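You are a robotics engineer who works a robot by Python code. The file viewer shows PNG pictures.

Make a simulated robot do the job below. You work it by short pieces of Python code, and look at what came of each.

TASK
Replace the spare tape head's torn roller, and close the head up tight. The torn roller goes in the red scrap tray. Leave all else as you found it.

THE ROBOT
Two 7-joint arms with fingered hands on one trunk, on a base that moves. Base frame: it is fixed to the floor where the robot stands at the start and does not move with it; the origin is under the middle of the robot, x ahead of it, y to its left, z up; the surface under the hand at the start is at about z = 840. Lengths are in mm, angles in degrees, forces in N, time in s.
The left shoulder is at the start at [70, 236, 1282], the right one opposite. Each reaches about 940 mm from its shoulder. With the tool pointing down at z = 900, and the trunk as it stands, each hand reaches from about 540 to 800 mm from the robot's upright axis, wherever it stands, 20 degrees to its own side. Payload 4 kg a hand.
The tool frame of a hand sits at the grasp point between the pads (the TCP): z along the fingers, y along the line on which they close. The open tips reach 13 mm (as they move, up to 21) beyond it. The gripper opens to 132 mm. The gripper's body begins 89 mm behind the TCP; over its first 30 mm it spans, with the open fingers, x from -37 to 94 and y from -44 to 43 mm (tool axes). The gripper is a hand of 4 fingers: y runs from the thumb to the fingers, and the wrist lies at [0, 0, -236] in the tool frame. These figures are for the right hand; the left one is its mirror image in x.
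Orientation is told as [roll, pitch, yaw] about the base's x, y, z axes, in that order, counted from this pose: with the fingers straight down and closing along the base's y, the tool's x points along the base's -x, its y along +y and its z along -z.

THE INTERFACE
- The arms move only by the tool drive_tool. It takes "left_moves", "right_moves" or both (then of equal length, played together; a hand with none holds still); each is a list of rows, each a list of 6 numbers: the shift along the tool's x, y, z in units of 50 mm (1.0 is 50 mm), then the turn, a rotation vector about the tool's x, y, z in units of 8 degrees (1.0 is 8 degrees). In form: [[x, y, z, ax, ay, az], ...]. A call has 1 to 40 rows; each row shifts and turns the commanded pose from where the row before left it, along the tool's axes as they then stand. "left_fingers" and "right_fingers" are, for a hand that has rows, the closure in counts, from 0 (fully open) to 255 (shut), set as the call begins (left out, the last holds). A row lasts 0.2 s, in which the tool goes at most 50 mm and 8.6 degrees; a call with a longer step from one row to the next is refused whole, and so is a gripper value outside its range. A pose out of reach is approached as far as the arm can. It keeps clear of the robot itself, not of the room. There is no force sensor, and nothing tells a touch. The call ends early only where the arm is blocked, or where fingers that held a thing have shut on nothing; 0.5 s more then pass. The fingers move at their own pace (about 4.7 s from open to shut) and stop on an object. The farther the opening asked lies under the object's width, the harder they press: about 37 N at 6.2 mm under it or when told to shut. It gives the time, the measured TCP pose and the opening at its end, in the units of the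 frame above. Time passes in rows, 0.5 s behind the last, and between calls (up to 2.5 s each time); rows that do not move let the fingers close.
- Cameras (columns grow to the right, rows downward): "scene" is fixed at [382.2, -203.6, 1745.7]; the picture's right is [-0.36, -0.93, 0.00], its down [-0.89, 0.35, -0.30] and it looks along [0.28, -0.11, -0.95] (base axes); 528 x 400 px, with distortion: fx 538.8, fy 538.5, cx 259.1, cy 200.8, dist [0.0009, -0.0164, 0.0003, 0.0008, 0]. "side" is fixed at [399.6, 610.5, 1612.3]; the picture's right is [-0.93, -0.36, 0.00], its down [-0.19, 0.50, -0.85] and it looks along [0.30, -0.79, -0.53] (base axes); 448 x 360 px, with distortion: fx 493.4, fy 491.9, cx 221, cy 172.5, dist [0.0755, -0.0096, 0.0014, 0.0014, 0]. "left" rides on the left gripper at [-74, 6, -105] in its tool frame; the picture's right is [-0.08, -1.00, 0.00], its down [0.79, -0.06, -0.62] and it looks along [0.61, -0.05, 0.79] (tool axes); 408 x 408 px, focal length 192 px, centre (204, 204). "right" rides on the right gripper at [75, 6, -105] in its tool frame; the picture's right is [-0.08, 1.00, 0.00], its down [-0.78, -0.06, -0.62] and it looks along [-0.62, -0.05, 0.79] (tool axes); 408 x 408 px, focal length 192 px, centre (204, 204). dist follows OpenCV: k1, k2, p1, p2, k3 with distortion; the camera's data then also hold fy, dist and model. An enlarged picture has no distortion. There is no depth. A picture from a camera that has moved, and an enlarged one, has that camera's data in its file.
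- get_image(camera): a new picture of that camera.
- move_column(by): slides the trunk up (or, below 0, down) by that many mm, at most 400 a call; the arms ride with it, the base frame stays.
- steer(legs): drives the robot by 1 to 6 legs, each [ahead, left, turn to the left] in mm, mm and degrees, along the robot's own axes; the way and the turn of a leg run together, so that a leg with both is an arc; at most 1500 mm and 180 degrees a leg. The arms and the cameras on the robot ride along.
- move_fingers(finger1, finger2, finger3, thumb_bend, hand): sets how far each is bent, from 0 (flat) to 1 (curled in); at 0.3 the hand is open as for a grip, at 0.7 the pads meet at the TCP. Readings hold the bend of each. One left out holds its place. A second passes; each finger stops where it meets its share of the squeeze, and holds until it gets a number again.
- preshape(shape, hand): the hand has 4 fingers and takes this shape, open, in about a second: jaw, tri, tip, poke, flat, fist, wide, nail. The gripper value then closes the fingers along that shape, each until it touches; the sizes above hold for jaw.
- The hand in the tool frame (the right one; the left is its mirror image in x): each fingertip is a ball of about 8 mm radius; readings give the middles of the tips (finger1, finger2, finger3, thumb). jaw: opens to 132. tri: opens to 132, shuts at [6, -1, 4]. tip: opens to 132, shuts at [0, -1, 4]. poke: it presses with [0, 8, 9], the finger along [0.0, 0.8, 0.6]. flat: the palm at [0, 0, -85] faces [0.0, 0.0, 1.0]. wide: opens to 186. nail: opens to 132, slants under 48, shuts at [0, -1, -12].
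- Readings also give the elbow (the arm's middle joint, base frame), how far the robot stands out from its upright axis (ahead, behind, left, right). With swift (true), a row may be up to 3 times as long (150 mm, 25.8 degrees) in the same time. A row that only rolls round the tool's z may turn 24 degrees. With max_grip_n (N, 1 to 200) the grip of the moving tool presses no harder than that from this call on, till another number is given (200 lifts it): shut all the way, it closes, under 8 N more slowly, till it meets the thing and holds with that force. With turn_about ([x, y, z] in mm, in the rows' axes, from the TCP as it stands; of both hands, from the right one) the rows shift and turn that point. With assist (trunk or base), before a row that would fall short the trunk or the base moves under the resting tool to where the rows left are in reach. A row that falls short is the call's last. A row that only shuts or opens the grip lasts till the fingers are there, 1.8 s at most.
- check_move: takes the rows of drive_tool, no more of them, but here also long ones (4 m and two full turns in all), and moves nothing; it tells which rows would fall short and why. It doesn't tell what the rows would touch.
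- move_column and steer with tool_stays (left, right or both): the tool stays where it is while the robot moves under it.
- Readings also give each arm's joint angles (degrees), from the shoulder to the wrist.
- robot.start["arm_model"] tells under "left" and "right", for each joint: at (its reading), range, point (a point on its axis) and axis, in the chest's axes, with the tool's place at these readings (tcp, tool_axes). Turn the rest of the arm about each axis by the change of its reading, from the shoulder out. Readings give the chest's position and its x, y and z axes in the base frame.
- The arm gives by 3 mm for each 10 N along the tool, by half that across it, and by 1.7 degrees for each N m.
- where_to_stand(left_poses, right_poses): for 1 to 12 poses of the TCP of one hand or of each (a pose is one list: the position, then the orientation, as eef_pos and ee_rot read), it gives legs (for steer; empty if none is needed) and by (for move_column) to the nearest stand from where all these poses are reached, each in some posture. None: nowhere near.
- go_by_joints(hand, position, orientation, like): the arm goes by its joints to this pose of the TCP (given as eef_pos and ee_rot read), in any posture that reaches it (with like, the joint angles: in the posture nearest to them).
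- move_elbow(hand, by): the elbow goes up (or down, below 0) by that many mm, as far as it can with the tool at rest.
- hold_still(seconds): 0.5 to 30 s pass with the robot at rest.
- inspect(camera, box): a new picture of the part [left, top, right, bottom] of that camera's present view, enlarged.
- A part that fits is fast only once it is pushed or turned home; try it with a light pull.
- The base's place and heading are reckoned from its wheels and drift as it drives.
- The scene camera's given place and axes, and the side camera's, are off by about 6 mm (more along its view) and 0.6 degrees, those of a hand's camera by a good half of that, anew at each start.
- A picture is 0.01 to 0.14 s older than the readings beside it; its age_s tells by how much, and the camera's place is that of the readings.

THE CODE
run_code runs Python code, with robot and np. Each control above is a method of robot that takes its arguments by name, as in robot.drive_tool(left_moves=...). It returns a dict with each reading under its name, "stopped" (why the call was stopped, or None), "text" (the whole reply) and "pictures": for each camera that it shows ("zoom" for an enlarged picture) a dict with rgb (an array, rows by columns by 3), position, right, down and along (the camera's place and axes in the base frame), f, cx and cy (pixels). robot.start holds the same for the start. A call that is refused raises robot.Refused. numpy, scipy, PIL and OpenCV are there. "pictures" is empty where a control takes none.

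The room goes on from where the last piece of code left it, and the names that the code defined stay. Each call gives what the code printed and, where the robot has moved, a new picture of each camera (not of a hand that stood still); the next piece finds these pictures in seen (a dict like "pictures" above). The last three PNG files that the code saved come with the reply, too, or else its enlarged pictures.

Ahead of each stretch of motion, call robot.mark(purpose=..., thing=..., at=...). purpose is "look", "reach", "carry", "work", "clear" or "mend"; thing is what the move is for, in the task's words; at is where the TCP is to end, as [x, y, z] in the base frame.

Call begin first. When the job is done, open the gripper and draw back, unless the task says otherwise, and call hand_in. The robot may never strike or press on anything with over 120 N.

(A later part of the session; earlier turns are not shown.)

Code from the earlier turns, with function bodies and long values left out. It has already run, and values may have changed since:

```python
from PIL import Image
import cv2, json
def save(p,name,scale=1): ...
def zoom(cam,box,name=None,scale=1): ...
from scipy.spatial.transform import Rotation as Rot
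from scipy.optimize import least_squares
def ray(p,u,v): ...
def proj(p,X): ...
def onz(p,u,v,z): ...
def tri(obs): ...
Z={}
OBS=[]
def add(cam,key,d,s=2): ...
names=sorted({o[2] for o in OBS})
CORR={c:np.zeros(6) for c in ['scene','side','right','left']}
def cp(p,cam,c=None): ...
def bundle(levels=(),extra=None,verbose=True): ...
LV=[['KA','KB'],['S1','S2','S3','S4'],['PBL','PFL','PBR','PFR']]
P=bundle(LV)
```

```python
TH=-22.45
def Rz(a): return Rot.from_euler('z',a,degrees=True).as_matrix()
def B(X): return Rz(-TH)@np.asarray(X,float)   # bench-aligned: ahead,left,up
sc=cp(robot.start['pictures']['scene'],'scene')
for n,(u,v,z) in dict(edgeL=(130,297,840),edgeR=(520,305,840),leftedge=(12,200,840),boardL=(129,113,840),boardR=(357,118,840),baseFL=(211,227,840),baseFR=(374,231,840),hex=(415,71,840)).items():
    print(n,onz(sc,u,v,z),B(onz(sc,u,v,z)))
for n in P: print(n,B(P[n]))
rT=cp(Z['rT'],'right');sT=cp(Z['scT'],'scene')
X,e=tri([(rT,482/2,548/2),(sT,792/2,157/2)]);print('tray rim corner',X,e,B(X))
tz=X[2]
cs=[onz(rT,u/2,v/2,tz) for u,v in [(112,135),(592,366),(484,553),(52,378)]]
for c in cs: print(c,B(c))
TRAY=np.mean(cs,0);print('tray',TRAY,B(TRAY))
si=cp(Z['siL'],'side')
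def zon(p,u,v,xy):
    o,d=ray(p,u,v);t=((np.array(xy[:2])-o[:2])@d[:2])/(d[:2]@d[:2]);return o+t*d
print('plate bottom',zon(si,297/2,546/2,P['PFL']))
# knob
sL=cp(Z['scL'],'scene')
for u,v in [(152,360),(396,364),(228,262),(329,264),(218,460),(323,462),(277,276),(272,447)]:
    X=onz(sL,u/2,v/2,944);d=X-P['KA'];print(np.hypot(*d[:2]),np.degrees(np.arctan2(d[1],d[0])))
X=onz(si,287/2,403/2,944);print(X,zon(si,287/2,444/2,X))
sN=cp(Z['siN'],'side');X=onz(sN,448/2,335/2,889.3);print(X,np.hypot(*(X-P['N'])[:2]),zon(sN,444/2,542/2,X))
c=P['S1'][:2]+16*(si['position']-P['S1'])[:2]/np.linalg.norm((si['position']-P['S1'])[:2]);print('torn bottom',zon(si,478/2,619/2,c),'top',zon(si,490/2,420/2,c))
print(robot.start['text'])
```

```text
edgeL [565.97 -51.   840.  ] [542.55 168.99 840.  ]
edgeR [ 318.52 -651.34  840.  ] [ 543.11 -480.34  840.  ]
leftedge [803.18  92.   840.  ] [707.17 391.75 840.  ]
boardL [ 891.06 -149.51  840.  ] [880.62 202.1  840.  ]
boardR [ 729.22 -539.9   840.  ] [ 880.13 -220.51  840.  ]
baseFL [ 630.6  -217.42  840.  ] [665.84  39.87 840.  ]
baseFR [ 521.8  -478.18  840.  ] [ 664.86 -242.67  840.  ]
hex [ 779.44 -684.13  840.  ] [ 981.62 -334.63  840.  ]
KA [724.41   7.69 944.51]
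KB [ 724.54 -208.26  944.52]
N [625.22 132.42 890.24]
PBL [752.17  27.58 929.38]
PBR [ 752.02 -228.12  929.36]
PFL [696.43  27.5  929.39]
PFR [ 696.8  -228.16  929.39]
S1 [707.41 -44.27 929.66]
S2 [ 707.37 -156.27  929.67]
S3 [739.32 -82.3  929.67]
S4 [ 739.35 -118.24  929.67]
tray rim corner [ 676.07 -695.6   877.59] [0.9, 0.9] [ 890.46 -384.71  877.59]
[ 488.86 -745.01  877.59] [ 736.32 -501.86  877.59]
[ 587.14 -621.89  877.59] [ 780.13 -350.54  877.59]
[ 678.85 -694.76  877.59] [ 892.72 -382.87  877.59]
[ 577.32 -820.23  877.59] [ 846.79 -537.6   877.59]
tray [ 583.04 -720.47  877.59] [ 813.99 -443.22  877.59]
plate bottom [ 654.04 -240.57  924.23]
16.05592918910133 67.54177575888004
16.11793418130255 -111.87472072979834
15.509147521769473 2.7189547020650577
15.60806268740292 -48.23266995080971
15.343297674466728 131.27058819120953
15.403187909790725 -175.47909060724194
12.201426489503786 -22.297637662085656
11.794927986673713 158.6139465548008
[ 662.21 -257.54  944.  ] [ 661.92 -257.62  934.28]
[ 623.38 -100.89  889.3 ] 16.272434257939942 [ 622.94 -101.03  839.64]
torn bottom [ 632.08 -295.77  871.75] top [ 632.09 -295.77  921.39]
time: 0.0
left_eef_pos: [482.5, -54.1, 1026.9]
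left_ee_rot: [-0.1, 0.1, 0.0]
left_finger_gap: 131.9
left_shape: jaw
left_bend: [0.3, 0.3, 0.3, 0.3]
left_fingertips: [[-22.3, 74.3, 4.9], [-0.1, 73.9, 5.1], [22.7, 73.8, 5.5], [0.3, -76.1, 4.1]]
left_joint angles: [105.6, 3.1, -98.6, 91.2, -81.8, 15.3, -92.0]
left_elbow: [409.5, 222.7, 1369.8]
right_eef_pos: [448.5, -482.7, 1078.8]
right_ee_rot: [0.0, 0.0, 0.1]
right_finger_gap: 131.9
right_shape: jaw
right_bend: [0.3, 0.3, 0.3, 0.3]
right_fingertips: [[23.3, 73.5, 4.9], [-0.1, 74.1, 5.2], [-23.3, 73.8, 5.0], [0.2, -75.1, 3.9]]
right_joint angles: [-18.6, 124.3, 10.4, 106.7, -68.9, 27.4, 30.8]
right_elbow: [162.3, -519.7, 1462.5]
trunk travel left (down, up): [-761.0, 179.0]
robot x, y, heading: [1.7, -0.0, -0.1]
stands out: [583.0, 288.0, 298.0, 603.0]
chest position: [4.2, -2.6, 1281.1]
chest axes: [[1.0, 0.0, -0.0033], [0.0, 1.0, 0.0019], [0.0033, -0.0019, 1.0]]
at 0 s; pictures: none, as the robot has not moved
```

```python
AM=robot.start['arm_model']
R0=np.diag([-1.,1,-1])
def Rtool(rpy): return Rot.from_euler('xyz',rpy,degrees=True).as_matrix()@R0
def fk(h,q):
    m=AM[h];R=np.eye(3);t=np.zeros(3);pts=[]
    for i in range(7):
        a=np.array(m['axis'][i]);a/=np.linalg.norm(a);p=np.array(m['point'][i])
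        pts.append(R@p+t)
        Ri=Rot.from_rotvec(a*np.radians(q[i]-m['at'][i])).as_matrix()
        t=t+R@(p-Ri@p);R=R@Ri
    return R@np.array(m['tcp'])+t,R@np.array(m['tool_axes']).T,pts
def ik_down(h,pc,q0=None,w=0.02):
    m=AM[h];lo,hi=np.array(m['range']).T;q0=np.array(m['at'] if q0 is None else q0,float)
    mid=(lo+hi)/2;half=(hi-lo)/2
    def r(q):
        p,R,_=fk(h,np.r_[q,0]);return np.r_[p-pc,300*(R[:,2]-[0,0,-1]),((q-mid[:6])/half[:6])**3]
    s=least_squares(r,np.clip(q0[:6],lo[:6]+1,hi[:6]-1),bounds=(lo[:6],hi[:6]))
    return s.x,np.linalg.norm(s.fun[:6]),fk(h,np.r_[s.x,0])[2][3]
T=dict(left=dict(KA=(724,8,950),plate=(724,-100,938),plateup=(724,-100,1000),aside=(680,300,1000),kdown=(700,130,858)),
       right=dict(KB=(724,-208,950),S1=(707,-44,915),S1up=(707,-44,1000),N=(625,132,880),tray=(805,-425,885),kdown=(680,-340,858)))
for a0,l0 in [(90,-60),(120,-70)]:
    print(a0,l0)
    for h in T:
        for n,p in T[h].items():
            pc=np.array(p)-[a0+2,l0-2,1281];q,e,el=ik_down(h,pc);print(' ',h,n,q.round(0),round(e,1),el.round(0))
def W(b): return Rz(TH)@np.asarray(b,float)
print(robot.where_to_stand(left_poses=[list(W(p))+[0,0,TH] for p in T['left'].values()],right_poses=[list(W(p))+[0,0,TH] for p in T['right'].values()])['text'])
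```

```text
90 -60
  left KA [ 103.    4. -124.   64.  -66.   26.] 0.0 [408. 238.  65.]
  left plate [  99.  -14. -129.   45.  -65.   35.] 0.0 [395. 129.  36.]
  left plateup [ 108.  -14. -131.   49.  -64.   42.] 0.0 [387. 131.  83.]
  left aside [ 115.   42. -129.   82.  -71.   21.] 0.0 [322. 452. 100.]
  left kdown [  93.   23. -118.   72.  -65.   10.] 0.0 [397. 348.   1.]
  right KB [-66. 147.  52.  96. -53.  15.] 82.0 [ 352. -401.  108.]
  right S1 [-66. 147.  54. 108. -43.   8.] 176.9 [ 352. -401.  109.]
  right S1up [-66. 147.  64. 106. -53.  12.] 153.7 [ 351. -398.  114.]
  right N [-66. 147.  56. 120. -34.   3.] 285.3 [ 352. -400.  110.]
  right tray [-66. 147.  26.  76. -34.  26.] 86.5 [ 350. -410.   98.]
  right kdown [-66. 147.  30.  94. -38.  15.] 43.0 [ 350. -409.   99.]
120 -70
  left KA [ 105.   10. -122.   75.  -65.   22.] 0.0 [404. 270.  77.]
  left plate [ 101.   -7. -122.   60.  -66.   27.] 0.0 [404. 170.  53.]
  left plateup [ 110.   -7. -124.   63.  -65.   34.] 0.0 [393. 170. 101.]
  left aside [ 118.   47. -129.   90.  -72.   18.] 0.0 [299. 477. 100.]
  left kdown [  94.   28. -118.   82.  -65.    7.] 0.0 [386. 376.   6.]
  right KB [-66. 147.  53. 100. -54.  14.] 72.3 [ 352. -401.  109.]
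  right S1 [-66. 147.  55. 111. -43.   8.] 172.4 [ 352. -401.  110.]
  right S1up [-66. 147.  65. 109. -54.  12.] 149.0 [ 351. -398.  115.]
  right N [-66. 147.  56. 123. -34.   2.] 286.6 [ 352. -400.  111.]
  right tray [-66. 147.  27.  78. -36.  25.] 68.1 [ 350. -410.   98.]
  right kdown [-66. 147.  31.  98. -39.  13.] 31.5 [ 350. -409.  100.]
legs: [[300.0, -75.0, 0.0], [0.0, 0.0, -15.0]]
by: 0.0
at 0 s; pictures: scene, side
```

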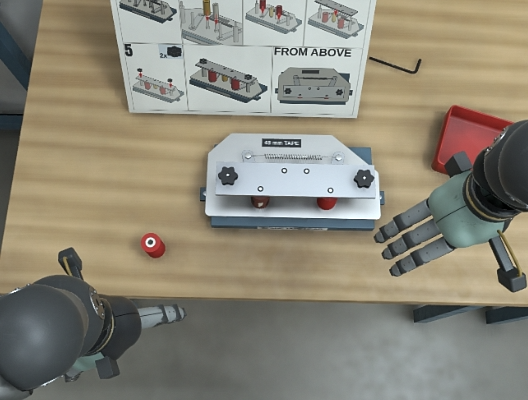

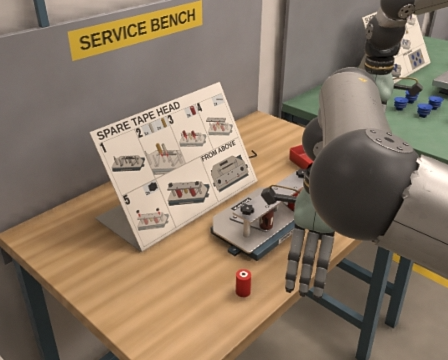

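```python
rng=np.random.default_rng(0)
lo,hi=np.array(AM['right']['range']).T
pc=np.array(T['right']['KB'])-[112,-72,1281]
sols=set()
for i in range(30):
    q,e,el=ik_down('right',pc,rng.uniform(lo,hi))
    if e<1: sols.add(tuple(q.round(0))+tuple(el.round(0)))
for s in sols: print(np.array(s))
qr=np.array(sorted(sols,key=lambda s:-s[0])[0][:6]+(0,))
for a0,l0 in [(110,-70)]:
    for h in T:
        for n,p in T[h].items():
            pc=np.array(p)-[a0+2,l0-2,1281];q,e,el=ik_down(h,pc,qr if h=='right' else None)
            R=fk(h,np.r_[q,0])[1];yaw=Rot.from_matrix(R@R0).as_euler('xyz',degrees=True)[2]
            print(' ',h,n,q.round(0),round(e,1),el.round(0),'yaw at q7=0',round(yaw))
# joint-space path of the right
q0=np.array(AM['right']['at'])
for tgt in [(560,-250,-200),(614,-138,-230)]:
    q1=np.r_[ik_down('right',np.array(tgt),qr)[0],0]
    print(q1)
    for t in np.linspace(0,1,9):
        p,R,pts=fk('right',q0+(q1-q0)*t);print(p.round(0),R[:,2],pts[3].round(0))
```

```text
[ 105.   17. -123.   76.  -65.   21.  398. -307.   76.]
  left KA [ 105.    8. -123.   72.  -65.   23.] 0.0 [406. 263.  73.] yaw at q7=0 116
  left plate [ 101.   -8. -123.   56.  -66.   28.] 0.0 [402. 161.  48.] yaw at q7=0 113
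  left plateup [ 109.   -8. -126.   59.  -65.   36.] 0.0 [392. 162.  96.] yaw at q7=0 110
  left aside [ 117.   46. -129.   87.  -72.   19.] 0.0 [306. 470. 100.] yaw at q7=0 142
  left kdown [  93.   27. -118.   79.  -65.    8.] 0.0 [389. 369.   5.] yaw at q7=0 127
  right KB [ 105.   17. -123.   76.  -65.   21.] 0.0 [ 398. -307.   76.] yaw at q7=0 60
  right S1 [  99.   -5. -121.   61.  -66.   23.] 0.0 [ 407. -174.   38.] yaw at q7=0 69
  right S1up [ 110.   -5. -123.   66.  -65.   33.] 0.0 [ 393. -175.  105.] yaw at q7=0 73
  right N [ 81. -23. -94.  43. -81.  -5.] 20.3 [369. -69. -50.] yaw at q7=0 66
  right tray [  90.   17. -134.   31.  -64.   37.] 0.0 [ 404. -314.  -18.] yaw at q7=0 22
  right kdown [  93.   37. -117.   84.  -66.    5.] 0.0 [ 359. -422.    4.] yaw at q7=0 47
[ 127.85   33.15 -130.5    94.71  -69.96   29.61    0.  ]
[ 442. -478. -198.] [ 0.01 -0.   -1.  ] [ 158. -516.  182.]
[ 409. -513. -222.] [ 0.08  0.16 -0.98] [  97. -554.  133.]
[ 403. -490. -267.] [ 0.13  0.35 -0.93] [  75. -576.   64.]
[ 423. -423. -305.] [ 0.12  0.53 -0.84] [  96. -580.   -1.]
[ 454. -334. -318.] [ 0.05  0.63 -0.77] [ 152. -569.  -40.]
[ 480. -253. -310.] [-0.06  0.63 -0.77] [ 223. -542.  -39.]
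[ 499. -204. -291.] [-0.14  0.52 -0.84] [ 286. -503.    4.]
[ 524. -202. -261.] [-0.12  0.3  -0.95] [ 322. -456.   80.]
[ 560. -250. -200.] [ 0.  0. -1.] [ 317. -403.  173.]
[ 118.58   14.91 -127.83   78.06  -66.38   33.14    0.  ]
[ 442. -478. -198.] [ 0.01 -0.   -1.  ] [ 158. -516.  182.]
[ 414. -514. -234.] [ 0.09  0.2  -0.98] [  99. -559.  120.]
[ 414. -483. -292.] [ 0.14  0.42 -0.9 ] [  85. -579.   38.]
[ 443. -400. -338.] [ 0.12  0.61 -0.78] [ 119. -576.  -37.]
[ 479. -291. -354.] [ 0.01  0.72 -0.69] [ 188. -550.  -79.]
[ 506. -189. -345.] [-0.13  0.71 -0.69] [ 271. -504.  -76.]
[ 526. -122. -326.] [-0.22  0.58 -0.79] [ 342. -444.  -27.]
[ 558. -106. -297.] [-0.19  0.33 -0.93] [ 380. -373.   55.]
[ 614. -138. -230.] [ 0.  0. -1.] [ 375. -298.  149.]
at 0 s; pictures: none, as the robot has not moved
```

```python
for a0,l0 in [(130,-25),(150,-25),(150,-10)]:
    print(a0,l0)
    for h in T:
        for n,p in T[h].items():
            pc=np.array(p)-[a0+2,l0-2,1281];q,e,el=ik_down(h,pc,qr)
            R=fk(h,np.r_[q,0])[1];yaw=Rot.from_matrix(R@R0).as_euler('xyz',degrees=True)[2]
            print(' ',h,n,q.round(0),round(e,1),el.round(0),'yaw at q7=0',round(yaw))
L=robot.start['pictures']['left']
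for u,v in [(140,152),(165,127),(212,128),(236,160),(230,195),(144,190)]: print(onz(L,u,v,250))
p=zoom('side',[250,200,448,360],'a.png',2)
```

```text
130 -25
  left KA [ 105.    4. -122.   74.  -65.   23.] 0.0 [406. 237.  76.] yaw at q7=0 110
  left plate [ 101.  -14. -123.   54.  -66.   29.] 0.0 [394. 129.  46.] yaw at q7=0 109
  left plateup [ 109.  -14. -125.   58.  -65.   37.] 0.0 [384. 131.  95.] yaw at q7=0 106
  left aside [ 118.   45. -128.   95.  -71.   18.] 0.0 [308. 465. 107.] yaw at q7=0 133
  left kdown [  94.   23. -118.   83.  -64.    7.] 0.0 [396. 350.   8.] yaw at q7=0 120
  right KB [ 107.   25. -123.   84.  -66.   18.] 0.0 [ 383. -353.   80.] yaw at q7=0 59
  right S1 [ 101.    4. -120.   75.  -64.   18.] 0.0 [ 411. -229.   51.] yaw at q7=0 72
  right S1up [ 112.    4. -122.   79.  -64.   28.] 0.0 [ 394. -230.  119.] yaw at q7=0 75
  right N [  93.  -20. -116.   61.  -68.   15.] 0.0 [383. -89.   5.] yaw at q7=0 83
  right tray [  91.   25. -126.   36.  -68.   29.] 0.0 [ 391. -357.  -13.] yaw at q7=0 16
  right kdown [  93.   45. -116.   88.  -66.    3.] 0.0 [ 332. -458.    3.] yaw at q7=0 43
150 -25
  left KA [ 106.    6. -121.   80.  -64.   21.] 0.0 [404. 249.  82.] yaw at q7=0 106
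  left plate [ 102.  -11. -121.   62.  -66.   26.] 0.0 [397. 145.  54.] yaw at q7=0 105
  left plateup [ 111.  -11. -122.   65.  -65.   33.] 0.0 [386. 146. 104.] yaw at q7=0 102
  left aside [ 119.   47. -128.  100.  -72.   16.] 0.0 [296. 477. 107.] yaw at q7=0 131
  left kdown [  94.   25. -118.   88.  -64.    5.] 0.0 [392. 361.  11.] yaw at q7=0 117
  right KB [ 108.   27. -123.   90.  -66.   16.] 0.0 [ 377. -366.   83.] yaw at q7=0 62
  right S1 [ 102.    6. -119.   81.  -64.   16.] 0.0 [ 410. -239.   57.] yaw at q7=0 76
  right S1up [ 113.    6. -121.   85.  -63.   26.] 0.0 [ 391. -240.  125.] yaw at q7=0 79
  right N [  94.  -19. -115.   67.  -67.   13.] 0.0 [386. -95.  10.] yaw at q7=0 87
  right tray [  92.   32. -121.   47.  -68.   21.] 0.0 [ 376. -393.   -2.] yaw at q7=0 19
  right kdown [  93.   47. -116.   93.  -66.    1.] 0.0 [ 322. -470.    3.] yaw at q7=0 45
150 -10
  left KA [ 106.    4. -121.   78.  -64.   22.] 0.0 [405. 235.  81.] yaw at q7=0 105
  left plate [ 101.  -14. -121.   58.  -66.   27.] 0.0 [393. 128.  51.] yaw at q7=0 105
  left plateup [ 110.  -14. -123.   62.  -65.   35.] 0.0 [382. 130. 100.] yaw at q7=0 102
  left aside [ 119.   46. -127.  101.  -71.   16.] 0.0 [302. 470. 109.] yaw at q7=0 129
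  left kdown [  94.   23. -118.   88.  -64.    5.] 0.0 [396. 349.  11.] yaw at q7=0 115
  right KB [ 108.   29. -123.   90.  -66.   16.] 0.0 [ 373. -377.   83.] yaw at q7=0 60
  right S1 [ 102.    8. -120.   82.  -64.   15.] 0.0 [ 409. -253.   58.] yaw at q7=0 75
  right S1up [ 114.    8. -121.   86.  -63.   25.] 0.0 [ 390. -253.  127.] yaw at q7=0 78
  right N [  94.  -16. -115.   70.  -67.   13.] 0.0 [ 392. -110.   14.] yaw at q7=0 88
  right tray [  92.   32. -121.   45.  -69.   22.] 0.0 [ 375. -394.   -5.] yaw at q7=0 17
  right kdown [  93.   49. -116.   92.  -67.    1.] 0.0 [ 315. -477.    2.] yaw at q7=0 43
[159.84 233.2  250.  ]
[286.57 107.36 250.  ]
[ 298.61 -101.44  250.  ]
[ 155.12 -235.7   250.  ]
[ -57.46 -240.23  250.  ]
[-61.55 239.32 250.  ]
at 0 s; pictures: a.png
```

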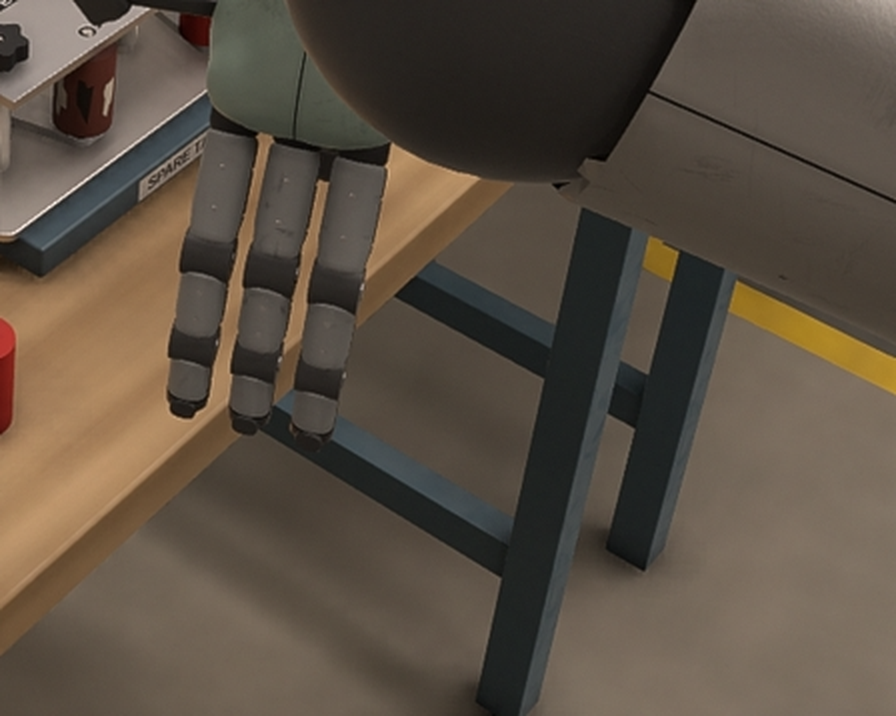

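```python
d=W([150,-15,0])-[1.7,0,0];v=Rz(-TH/2)@d/0.9936
robot.mark(purpose='reach',thing='knobs of the spare tape head',at=[float(x) for x in W([631,-69,1027])])
ST=robot.steer(legs=[[float(v[0]),float(v[1]),TH+0.1]])
print(ST['text'])
```

```text
time: 2.2
left_eef_pos: [552.6, -302.8, 1027.9]
left_ee_rot: [0.1, 0.2, -22.5]
left_finger_gap: 131.9
left_shape: jaw
left_bend: [0.3, 0.3, 0.3, 0.3]
left_fingertips: [[-22.3, 74.3, 4.9], [-0.1, 73.9, 5.1], [22.7, 73.8, 5.5], [0.3, -76.1, 4.1]]
left_joint angles: [105.6, 3.1, -98.6, 91.2, -81.9, 15.4, -92.0]
left_elbow: [589.3, -16.7, 1373.2]
right_eef_pos: [357.7, -686.5, 1078.5]
right_ee_rot: [0.1, 0.1, -22.3]
right_finger_gap: 131.9
right_shape: jaw
right_bend: [0.3, 0.3, 0.3, 0.3]
right_fingertips: [[23.3, 73.5, 4.9], [-0.1, 74.1, 5.2], [-23.3, 73.8, 5.0], [0.2, -75.1, 3.9]]
right_joint angles: [-18.6, 124.4, 10.4, 106.7, -68.9, 27.5, 30.8]
right_elbow: [80.5, -610.8, 1465.0]
trunk travel left (down, up): [-761.0, 179.0]
robot x, y, heading: [132.8, -68.8, -22.4]
stands out: [583.0, 288.0, 298.0, 603.0]
chest position: [131.1, -73.5, 1281.2]
chest axes: [[0.9246, -0.381, -0.0037], [0.381, 0.9246, 0.0022], [0.0026, -0.0034, 1.0]]
at 2 s; pictures: scene, right, left, side
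```

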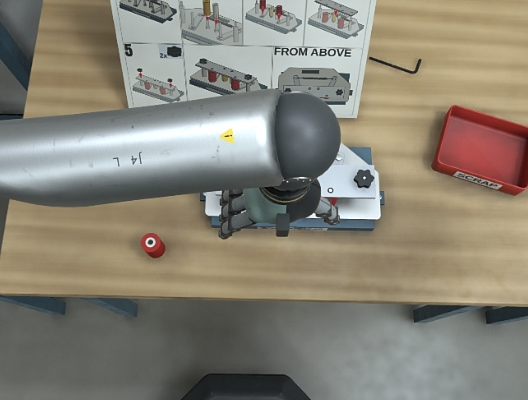

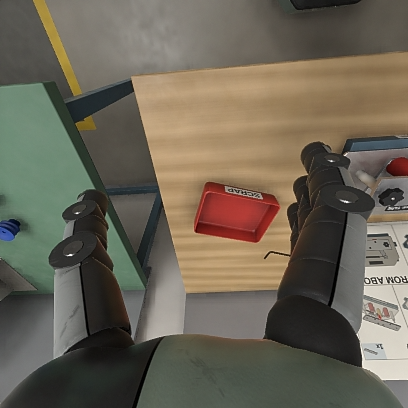

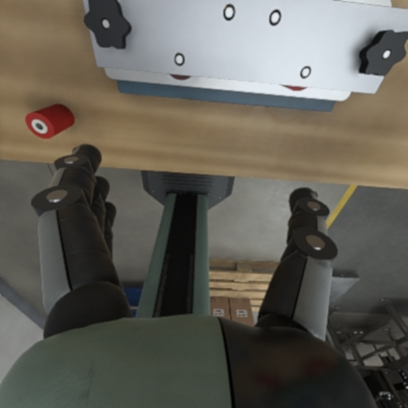

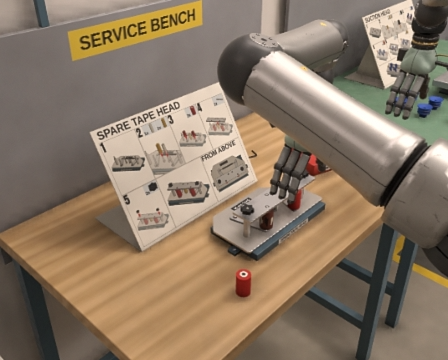

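```python
SIZE=dict(scene=(528,400),side=(448,360),left=(408,408),right=(408,408))
def cur(cam): return robot.get_image(camera=cam)['pictures'][cam]
def zoom_at(cam,X,k=6,base=None):
    base=base or cur(cam);u,v=proj(cp(base,cam),X);w,h=SIZE[cam];bw,bh=w/k,h/k
    if not(0<u<w and 0<v<h) or (np.asarray(X)-base['position'])@base['along']<0: return None
    l=int(round(np.clip(u-bw/2,0,w-bw)));t=int(round(np.clip(v-bh/2,0,h-bh)))
    return zoom(cam,[l,t,min(w,l+int(round(bw))),min(h,t+int(round(bh)))])
def ortho(p,cam,X,half=8,res=0.08):
    # top view (bench aligned: up = ahead) of the plane z=X[2]
    n=int(2*half/res);g=(np.arange(n)+.5)*res-half
    c,r=np.meshgrid(g,g);pts=np.asarray(X)+np.stack([-r,-c,0*r],-1)@Rz(TH).T
    uv=proj(cp(p,cam),pts)-0.5
    return cv2.remap(np.asarray(p['rgb']).astype(np.uint8),uv[...,0].astype('f4'),uv[...,1].astype('f4'),cv2.INTER_LINEAR),pts
RAD=dict(KA=2.05,KB=2.05,S1=2.6,S2=2.6,S3=2.6,S4=2.6,N=-4.4)
def circ(im,rpx,sign=1,search=None):
    g=cv2.GaussianBlur(cv2.cvtColor(im,cv2.COLOR_RGB2GRAY).astype('f4'),(0,0),1.5)
    m=int(rpx+8);y,x=np.mgrid[-m:m+1,-m:m+1];rr=np.hypot(x,y)
    K=-(rr-rpx)*np.exp(-(rr-rpx)**2/(2*2.5**2));K[K>0]/=K[K>0].sum();K[K<0]/=-K[K<0].sum()
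    s=cv2.filter2D(g,-1,(sign*K).astype('f4'))
    if search:
        n=len(s);y,x=np.mgrid[:n,:n];s[np.hypot(x-n/2,y-n/2)>search]=-999
    i,j=np.unravel_index(s.argmax(),s.shape);return j,i,s[i,j]
def sheet(ims,name,cols=4,sz=250):
    ims=[cv2.resize(i,(sz,sz)) for i in ims]
    while len(ims)%cols: ims.append(np.zeros((sz,sz,3),np.uint8))
    Image.fromarray(np.vstack([np.hstack(ims[i:i+cols]) for i in range(0,len(ims),cols)])).save(name)
def find(cams,names,name='a.png',half=9):
    out=[];ims=[]
    for cam in cams:
        base=cur(cam)
        for n in names:
            p=zoom_at(cam,P[n],6,base)
            if p is None: continue
            im,pts=ortho(p,cam,P[n],half,0.06);r=abs(RAD[n])/0.06
            j,i,s=circ(im,r,np.sign(RAD[n]));u,v=proj(cp(p,cam),pts[i,j])
            cv2.circle(im,(int(j),int(i)),int(r),(0,255,0),1);cv2.putText(im,f'{len(out)} {cam} {n} {s:.0f}',(3,22),0,0.7,(255,255,0),2)
            print(len(out),cam,n,'off',B(pts[i,j]-P[n])[:2],round(float(s)))
            out.append((cam,p,n,u,v));ims.append(im)
    if ims: sheet(ims,name)
    return out
ALL=['KA','KB','S1','S2','S3','S4','N']
F=find(['left','right','side'],ALL)
```

```text
0 left S1 off [-6.03  4.89] 12
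1 left S2 off [-6.03  7.11] 14
2 left N off [-2.31  8.97] 17
3 right KB off [-6.45 -4.89] 58
4 side KA off [-0.15  0.21] 46
5 side KB off [ 3.03 -5.01] 6
6 side S1 off [-0.21  0.27] 38
7 side S2 off [-5.97 -8.97] 22
8 side S3 off [-0.09  0.27] 34
9 side S4 off [-8.97  0.33] 23
10 side N off [-0.09  0.15] 71
at 2 s; pictures: a.png
```

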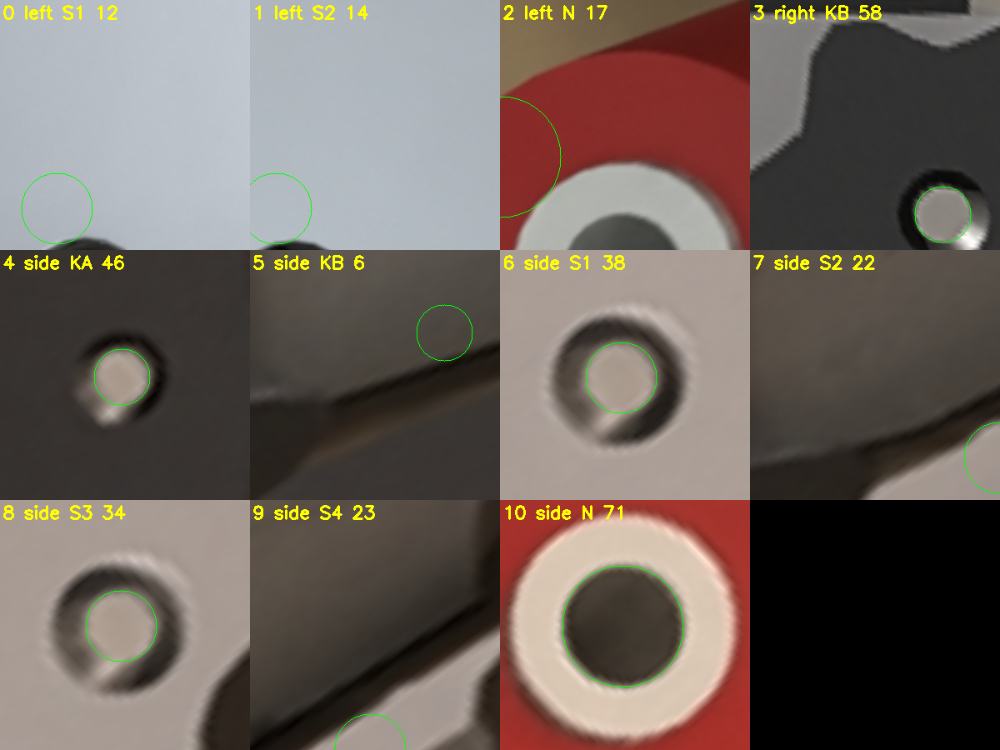

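```python
for o in OBS:
    if o[0]=='right': o[1]['old']=True
OBS+= [F[i] for i in (3,4,6,8,10)]
DRIFT=np.zeros(3);PIV=np.array([133.,-69,0])
def cp(p,cam,c=None,dr=None):
    c=CORR[cam] if c is None else c;dr=DRIFT if dr is None else dr
    if '_M' not in p:
        U,_,Vt=np.linalg.svd(np.stack([p['right'],p['down'],p['along']],1));p['_M']=U@Vt
    M=p['_M'];M2=M@cv2.Rodrigues(np.radians(c[3:]))[0];o=p['position']+M@c[:3]
    if cam in('scene','side') or p.get('old'):
        a=np.radians(dr[2]);D=np.array([[np.cos(a),-np.sin(a),0],[np.sin(a),np.cos(a),0],[0,0,1]]);M2=D@M2;o=D@(o-PIV)+PIV+[dr[0],dr[1],0]
    q={k:v for k,v in p.items() if k!='_M'};q['position']=o;q['right'],q['down'],q['along']=M2.T
    return q
def zoom_at(cam,X,k=6,base=None):
    base=base or cur(cam);u,v=proj(cp(base,cam),X);w,h=SIZE[cam];bw,bh=w/k,h/k
    if not(-15<u<w+15 and -15<v<h+15) or (np.asarray(X)-base['position'])@base['along']<0: return None
    l=int(round(np.clip(u-bw/2,0,w-bw)));t=int(round(np.clip(v-bh/2,0,h-bh)))
    return zoom(cam,[l,t,min(w,l+int(round(bw))),min(h,t+int(round(bh)))])
def bundle(levels=LV,verbose=True):
    global DRIFT
    cams=list(CORR); names=sorted({o[2] for o in OBS})
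    lv={n for L in levels for n in L}
    names=[n for n in names if sum(o[2]==n for o in OBS)>1 or n in lv]
    X0=[P[n] if n in P else tri([(cp(o[1],o[0]),o[3],o[4]) for o in OBS if o[2]==n])[0] for n in names]
    views=sorted({(o[0],)+tuple(np.round(o[1]['position'],0)) for o in OBS if o[0] in('left','right')});nv=len(views);k0=27+6*nv
    def res(x):
        C={c:x[6*i:6*i+6] for i,c in enumerate(cams)};V=dict(zip(views,x[27:k0].reshape(-1,6)));Q=dict(zip(names,x[k0:].reshape(-1,3)));r=[]
        for cam,p,n,u,v in OBS:
            if n not in Q: r+=[0,0];continue
            q=cp(p,cam,C[cam]+V.get((cam,)+tuple(np.round(p['position'],0)),0),x[24:27]);d=np.linalg.norm(Q[n]-q['position'])
            r+=list((proj(q,Q[n])-[u,v])*d/q['f']/0.15)
        for c in cams: r+=list(C[c]/(np.array([3.5,3.5,6,.35,.35,.35])*(1 if c in('scene','side') else .55)))
        r+=list(x[24:27]/[6,6,.6]);r+=list((x[27:k0].reshape(-1,6)/[.25,.25,.25,.07,.07,.07]).ravel())
        for L in levels:
            z=np.array([Q[n][2] for n in L]);r+=list((z-z.mean())/0.1)
        return np.array(r)
    s=least_squares(res,np.r_[np.concatenate([CORR[c] for c in cams]),DRIFT,np.zeros(6*nv),np.ravel(X0)],max_nfev=12)
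    for i,c in enumerate(cams): CORR[c]=s.x[6*i:6*i+6]
    DRIFT=s.x[24:27];P.update(zip(names,s.x[k0:].reshape(-1,3)))
    sd=np.sqrt(np.diag(np.linalg.inv(s.jac.T@s.jac)))
    if verbose:
        print('chi2',round(2*s.cost,1),len(s.fun)-len(s.x),'drift',DRIFT)
        for i,c in enumerate(cams): print(c,CORR[c],sd[6*i:6*i+6])
        for i,n in enumerate(names): print(n,P[n],B(P[n]),sd[k0+3*i:k0+3+3*i])
        e=np.hypot(*s.fun[:2*len(OBS)].reshape(-1,2).T);print('worst',[(int(i),OBS[i][0],OBS[i][2],round(e[i],1)) for i in np.argsort(-e)[:4]])
for n in P: P[n]=P[n]+W([-12,-2,0])
F=find(['left'],ALL)
```

```text
0 left KA off [-1.17  3.63] 91
1 left KB off [-1.89  8.67] 86
2 left S1 off [-0.81  4.95] 118
3 left S2 off [-1.05  7.83] 98
4 left S3 off [-1.59  5.85] 144
5 left S4 off [-1.71  6.63] 110
6 left N off [1.29 2.19] 60
at 2 s; pictures: a.png
```

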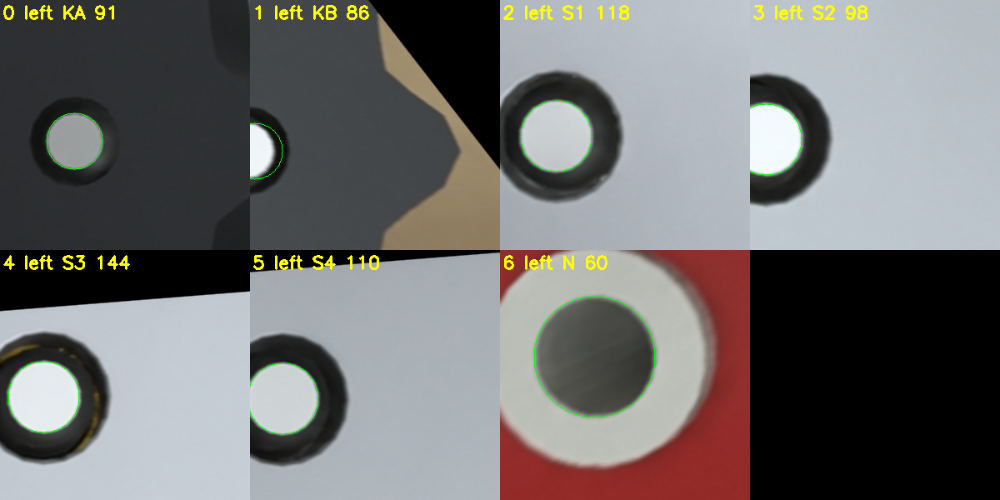

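```python
OBS+=[F[i] for i in (0,2,3,4,5,6)]
bundle(verbose=False)
F=find(['left'],['KB']);OBS+=F
bundle()
from scipy.spatial.transform import Slerp
def pose(h): return np.array(ST[h+'_eef_pos'],float),Rtool(ST[h+'_ee_rot'])
CMD={h:pose(h) for h in('left','right')}
def RY(y): return Rtool([0,0,y+TH])
def yaw_of(R): return (Rot.from_matrix(R@R0).as_euler('xyz',degrees=True)[2]-TH+180)%360-180
def to_rows(start,path):
    p,R=start;rows=[]
    for p2,R2 in path:
        rows.append([round(float(x),6) for x in np.r_[R.T@(p2-p)/50,np.degrees(Rot.from_matrix(R.T@R2).as_rotvec())/8]]);p,R=p2,R2
    return rows
def seg(start,p1,R1=None,step=35,ang=8,n=None):
    p0,Ra=start;R1=Ra if R1 is None else R1;p1=np.asarray(p1,float)
    rv=Rot.from_matrix(Ra.T@R1).as_rotvec()
    n=n or max(1,int(np.ceil(max(np.linalg.norm(p1-p0)/step,np.degrees(np.linalg.norm(rv))/ang))))
    return [(p0+(p1-p0)*t,Ra@Rot.from_rotvec(rv*t).as_matrix()) for t in np.arange(1,n+1)/n]
def show(hs=('left','right')):
    print('t',ST['time'],'stopped',ST['stopped'])
    for h in hs:
        p,R=pose(h);print(h,'B',B(p),'rp',ST[h+'_ee_rot'][:2],'yaw',round(yaw_of(R),1),'err',B(p-CMD[h][0]),round((yaw_of(R)-yaw_of(CMD[h][1])+180)%360-180,1),'gap',ST[h+'_finger_gap'],'\n   tips',ST[h+'_fingertips'],'q',ST[h+'_joint angles'])
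def go(left=None,right=None,lf=None,rf=None,quiet=False,**kw):
    global ST
    a=dict(kw);paths={h:list(p) for h,p in(('left',left),('right',right)) if p is not None}
    n=max(len(p) for p in paths.values())
    for h,p in paths.items():
        p+=[p[-1] if p else CMD[h]]*(n-len(p));a[h+'_moves']=to_rows(CMD[h],p)
    if lf is not None:a['left_fingers']=int(lf)
    if rf is not None:a['right_fingers']=int(rf)
    ST=robot.drive_tool(**a)
    for h,p in paths.items(): CMD[h]=p[-1]
    if not quiet or ST['stopped']: show(paths)
    if ST['stopped']: print(ST['text']);raise RuntimeError('stopped')
    return ST
def chk(left=None,right=None):
    a={}
    if left:a['left_moves']=to_rows(CMD['left'],left)
    if right:a['right_moves']=to_rows(CMD['right'],right)
    print(robot.check_move(**a)['text'])
pl=seg(CMD['left'],[*P['KA'][:2],1015],RY(-30));chk(pl)
```

```text
0 left KB off [-0.21  0.09] 138
chi2 29.1 51 drift [-4.98  1.79 -0.18]
scene [-0.43  1.67 -2.16 -0.27  0.25 -0.22] [2.5  2.62 2.78 0.18 0.17 0.13]
side [ 0.38  1.56 -6.4   0.19  0.08  0.06] [2.65 2.43 4.26 0.11 0.13 0.15]
right [ 2.2  -2.1  -1.09 -0.    0.01 -0.14] [1.67 1.59 1.81 0.15 0.14 0.12]
left [ 3.36 -1.22 -6.55 -0.08  0.13  0.03] [1.5  1.61 1.7  0.16 0.13 0.15]
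KA [ 665.25 -266.37  943.31] [716.56   7.86 943.31] [1.74 1.63 1.97]
KB [ 582.21 -466.62  943.32] [ 716.28 -208.92  943.32] [1.62 1.51 1.97]
N [ 621.42 -112.68  888.9 ] [617.35 133.17 888.9 ] [1.9  1.95 2.12]
PBL [ 698.67 -258.74  928.06] [744.53  27.68 928.06] [1.82 1.68 2.03]
PBR [ 599.94 -495.61  928.  ] [ 743.74 -228.95  928.  ] [1.67 1.56 2.03]
PFL [ 647.03 -237.35  928.08] [688.63  27.72 928.08] [1.75 1.67 2.02]
PFR [ 548.96 -474.43  928.07] [ 688.53 -228.84  928.07] [1.61 1.53 2.03]
S1 [ 629.54 -308.04  928.3 ] [699.46 -44.29 928.3 ] [1.68 1.56 2.02]
S2 [ 586.43 -411.82  928.31] [ 699.25 -156.66  928.31] [1.62 1.49 2.02]
S3 [ 644.56 -355.56  928.27] [731.49 -82.47 928.27] [1.68 1.53 2.02]
S4 [ 630.71 -388.94  928.33] [ 731.44 -118.61  928.33] [1.66 1.51 2.02]
worst [(23, 'right', 'PBR', np.float64(1.7)), (8, 'scene', 'PBR', np.float64(1.3)), (22, 'right', 'PFR', np.float64(0.9)), (0, 'scene', 'KA', np.float64(0.8))]
every row is in reach
left fingertips at the last pose, as now bent (base frame): [[737.0, -237.0, 1011.0], [723.0, -219.0, 1011.0], [709.0, -201.0, 1011.0], [605.0, -311.0, 1012.0]]
at 2 s; pictures: scene, side, a.png
```

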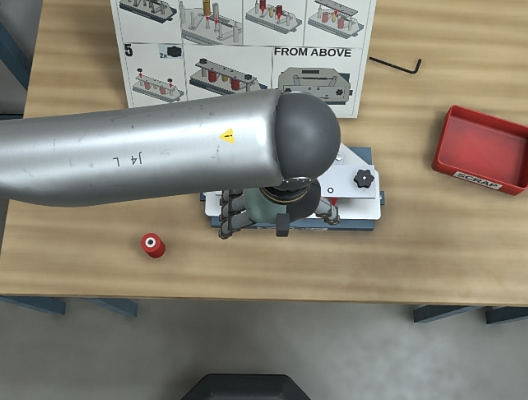

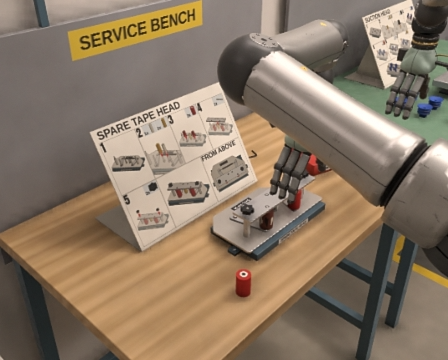

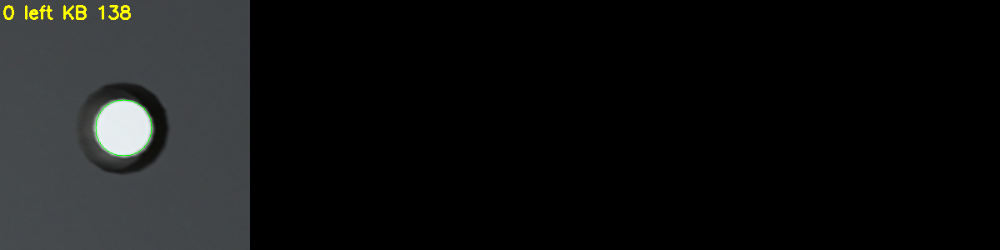

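```python
def mark(purpose,thing,at): robot.mark(purpose=purpose,thing=thing,at=[round(float(x),1) for x in at])
mark('reach','left knob of the tape head',[*P['KA'][:2],1010])
go(left=seg(CMD['left'],[*P['KA'][:2],1010],RY(-30),n=5),lf=165)
tgt=np.r_[P['KB'][:2],1060.]
Cx=np.array(ST['chest axes']);pc=Cx@(tgt-ST['chest position'])
q,e,el=ik_down('right',pc,qr);y0=Rot.from_matrix(fk('right',np.r_[q,0])[1]@R0).as_euler('xyz',degrees=True)[2]
like=np.r_[q,y0+30];print(like,e)
mark('reach','right knob of the tape head',tgt)
try:
    ST=robot.go_by_joints(hand='right',position=[float(x) for x in tgt],orientation=[0,0,TH-30],like=[float(x) for x in like])
    CMD['right']=(tgt,RY(-30));print(ST['text']);show()
except robot.Refused as e: print('refused',e)
```

```text
t 4.4 stopped None
left B [ 715.02    9.36 1011.  ] rp [0.0, 0.0] yaw -29.9 err [-1.54  1.5   1.  ] 0.1 gap 43.3 
   tips [[-23.6, 27.2, 4.5], [0.1, 28.4, 5.6], [23.2, 28.3, 4.6], [-0.2, -30.7, 2.9]] q [113.2, 6.7, -118.7, 83.0, -67.0, 25.7, -134.3]
[ 123.83   26.59 -127.74   92.78  -67.5    29.04   91.9 ] 0.006374840495188493
time: 11.0
left_eef_pos: [664.9, -264.2, 1011.1]
left_ee_rot: [0.0, 0.0, -52.4]
left_finger_gap: 46.5
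left_shape: jaw
left_bend: [0.56, 0.56, 0.56, 0.56]
left_fingertips: [[-23.3, 31.5, 4.8], [-0.3, 31.7, 5.9], [22.9, 31.0, 5.1], [-0.3, -32.4, 3.9]]
left_joint angles: [113.2, 6.6, -118.6, 83.0, -67.0, 25.7, -134.2]
left_elbow: [588.5, 13.2, 1404.8]
right_eef_pos: [581.9, -466.8, 1060.3]
right_ee_rot: [0.1, -0.1, -52.3]
right_finger_gap: 131.9
right_shape: jaw
right_bend: [0.3, 0.3, 0.3, 0.3]
right_fingertips: [[23.3, 73.5, 4.9], [-0.1, 74.1, 5.2], [-23.3, 73.8, 5.0], [0.2, -75.1, 3.9]]
right_joint angles: [122.6, 28.3, -124.3, 94.2, -70.2, 26.7, 91.8]
right_elbow: [304.7, -551.0, 1439.5]
trunk travel left (down, up): [-761.0, 179.0]
robot x, y, heading: [132.8, -68.7, -22.4]
stands out: [667.0, 288.0, 323.0, 461.0]
chest position: [132.6, -71.3, 1281.1]
chest axes: [[0.9246, -0.3809, -0.0041], [0.3809, 0.9246, 0.0007], [0.0036, -0.0022, 1.0]]
t 11.0 stopped None
left B [ 715.4     9.73 1011.1 ] rp [0.0, 0.0] yaw -29.9 err [-1.15  1.87  1.1 ] 0.1 gap 46.5 
   tips [[-23.3, 31.5, 4.8], [-0.3, 31.7, 5.9], [22.9, 31.0, 5.1], [-0.3, -32.4, 3.9]] q [113.2, 6.6, -118.6, 83.0, -67.0, 25.7, -134.2]
right B [ 716.06 -209.21 1060.3 ] rp [0.1, -0.1] yaw -29.8 err [-0.22 -0.29  0.3 ] 0.2 gap 131.9 
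   tips [[23.3, 73.5, 4.9], [-0.1, 74.1, 5.2], [-23.3, 73.8, 5.0], [0.2, -75.1, 3.9]] q [122.6, 28.3, -124.3, 94.2, -70.2, 26.7, 91.8]
at 11 s; pictures: scene, right, left, side
```

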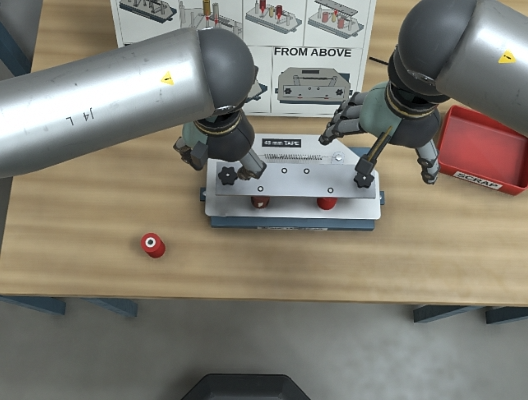

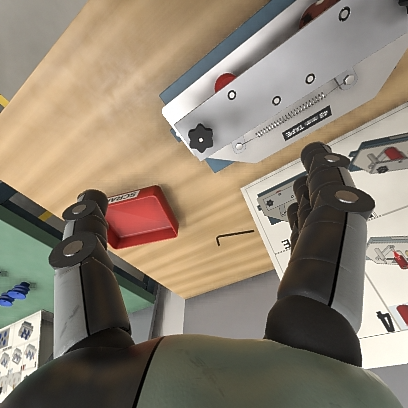

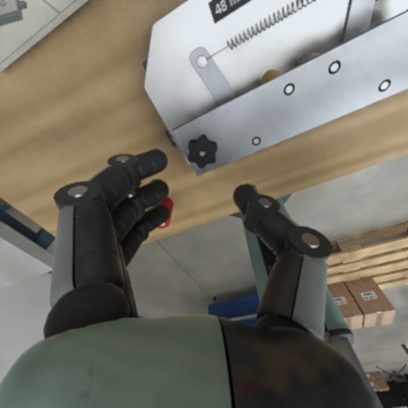

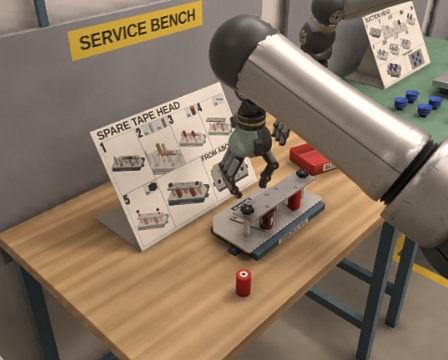

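```python
CMD['left']=(pose('left')[0],RY(-30))
F=find(['left','right','side'],['KA','KB','S1','S2','S3','S4'])
```

```text
0 left KA off [ 0.39 -0.51] 54
1 left S1 off [ 0.33 -0.75] 70
2 left S2 off [ 0.15 -1.35] 117
3 left S3 off [ 0.33 -0.99] 95
4 left S4 off [ 0.33 -1.17] 116
5 right KB off [-1.29 -1.95] 129
6 right S1 off [-1.17 -1.95] 52
7 right S2 off [-1.23 -1.95] 117
8 right S3 off [-1.23 -2.01] 95
9 right S4 off [-1.23 -1.95] 99
10 side KA off [-0.03  0.15] 37
11 side KB off [-0.09  0.09] 35
12 side S1 off [-0.15  0.15] 28
13 side S2 off [-0.21  0.15] 29
14 side S3 off [-0.09  0.09] 28
15 side S4 off [-0.27  0.21] 26
at 11 s; pictures: a.png
```

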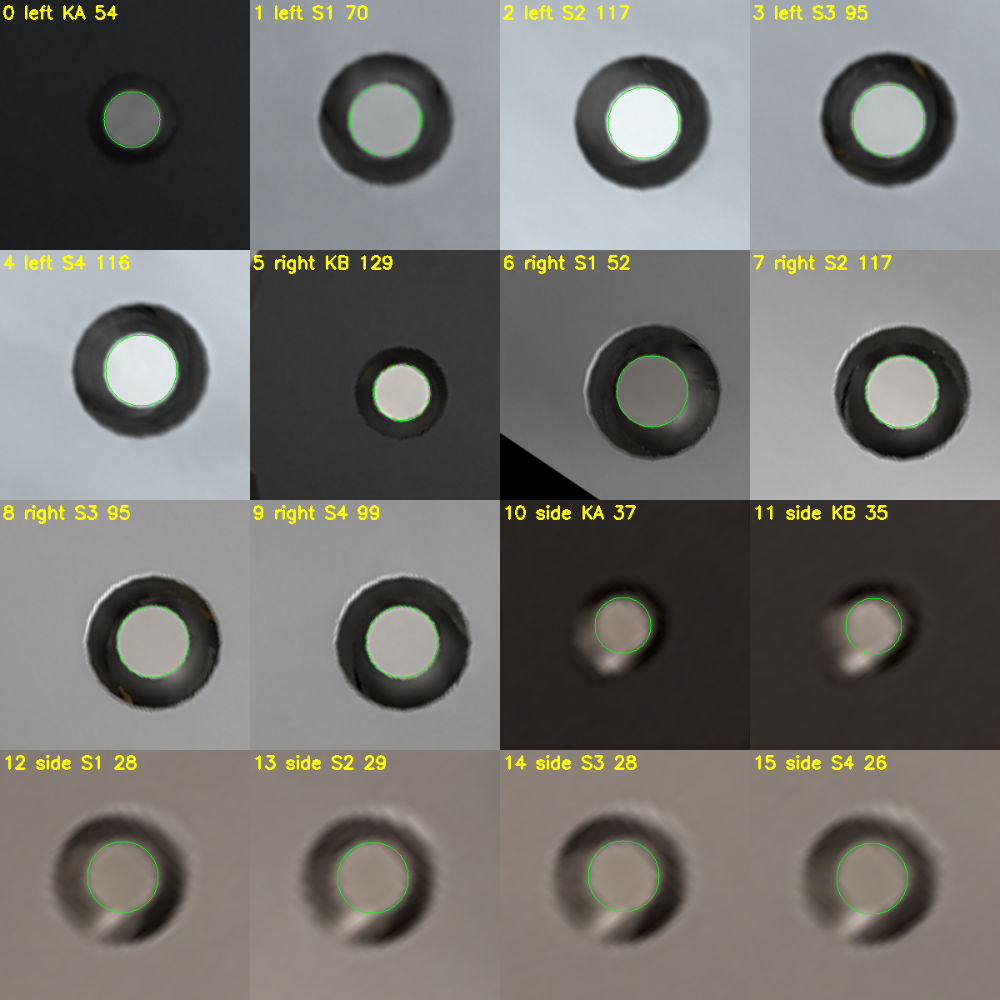

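```python
OBS+=F
bundle()
def tipsW(h):
    p,R=pose(h);return p+np.array(ST[h+'_fingertips'])@R.T
def overlay(cam,X,k,name,hs=(),pts=(),circles=(),s=2):
    p=zoom_at(cam,X,k);q=cp(p,cam);im=cv2.resize(np.asarray(p['rgb']).astype(np.uint8),None,fx=s,fy=s,interpolation=cv2.INTER_CUBIC)
    for h in hs:
        for t in tipsW(h):
            d=t-q['position'];D=np.linalg.norm(d);d/=D;a=np.cross(d,[0,0,1.]);a/=np.linalg.norm(a);b=np.cross(d,a)
            th=np.linspace(0,2*np.pi,40)[:,None];uv=proj(q,t+8*(np.cos(th)*a+np.sin(th)*b))*s-.5
            cv2.polylines(im,[np.round(uv*16).astype(np.int32)],True,(0,255,0),1,cv2.LINE_AA,4)
    for x in pts:
        u,v=proj(q,x)*s-.5;cv2.drawMarker(im,(int(round(u)),int(round(v))),(255,0,255),cv2.MARKER_CROSS,12,1)
    for c,r in circles:
        th=np.linspace(0,2*np.pi,60);uv=proj(q,np.asarray(c)+r*np.c_[np.cos(th),np.sin(th),0*th])*s-.5
        cv2.polylines(im,[np.round(uv*16).astype(np.int32)],True,(0,255,255),1,cv2.LINE_AA,4)
    Image.fromarray(im).save(name);return p
pL=pose('left')[0]
overlay('left',pL,2.5,'a.png',['left'],[pL]);overlay('scene',pL,4,'b.png',['left'],[pL]);overlay('side',pL+[0,0,20],5,'c.png',['left'],[pL]);
```

```text
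chi2 38.8 83 drift [-5.19  0.48 -0.21]
scene [-0.43  1.69 -0.12 -0.28  0.25 -0.18] [2.37 2.55 2.41 0.17 0.15 0.11]
side [ 0.83  1.85 -2.49  0.23  0.11  0.08] [2.29 2.28 3.72 0.1  0.11 0.12]
right [ 3.2  -1.7  -0.96  0.03 -0.01 -0.11] [0.92 1.26 1.45 0.11 0.1  0.09]
left [ 5.05 -0.6  -6.17 -0.07  0.06  0.04] [0.84 1.22 1.46 0.14 0.1  0.1 ]
KA [ 664.15 -267.89  944.42] [716.12   6.04 944.42] [0.85 1.02 1.79]
KB [ 581.21 -467.24  944.44] [ 715.59 -209.87  944.44] [0.79 0.8  1.79]
N [ 620.66 -114.75  890.26] [617.44 130.96 890.26] [1.08 1.38 1.89]
PBL [ 697.43 -260.34  929.28] [744.    25.73 929.28] [0.87 1.04 1.82]
PBR [ 598.81 -496.14  929.21] [ 742.89 -229.87  929.21] [0.79 0.82 1.82]
PFL [ 646.02 -238.97  929.29] [688.32  25.84 929.29] [0.9  1.08 1.82]
PFR [ 548.07 -474.99  929.28] [ 687.92 -229.7   929.28] [0.85 0.83 1.82]
S1 [ 628.54 -309.37  929.47] [699.04 -45.9  929.47] [0.83 0.94 1.81]
S2 [ 585.47 -412.7   929.5 ] [ 698.7  -157.84  929.5 ] [0.81 0.82 1.81]
S3 [ 643.43 -356.73  929.45] [730.89 -83.99 929.45] [0.78 0.86 1.82]
S4 [ 629.59 -389.96  929.5 ] [ 730.8  -119.98  929.5 ] [0.77 0.82 1.82]
worst [(23, 'right', 'PBR', np.float64(1.8)), (8, 'scene', 'PBR', np.float64(1.3)), (22, 'right', 'PFR', np.float64(1.0)), (0, 'scene', 'KA', np.float64(1.0))]
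at 11 s; pictures: a.png, b.png, c.png
```

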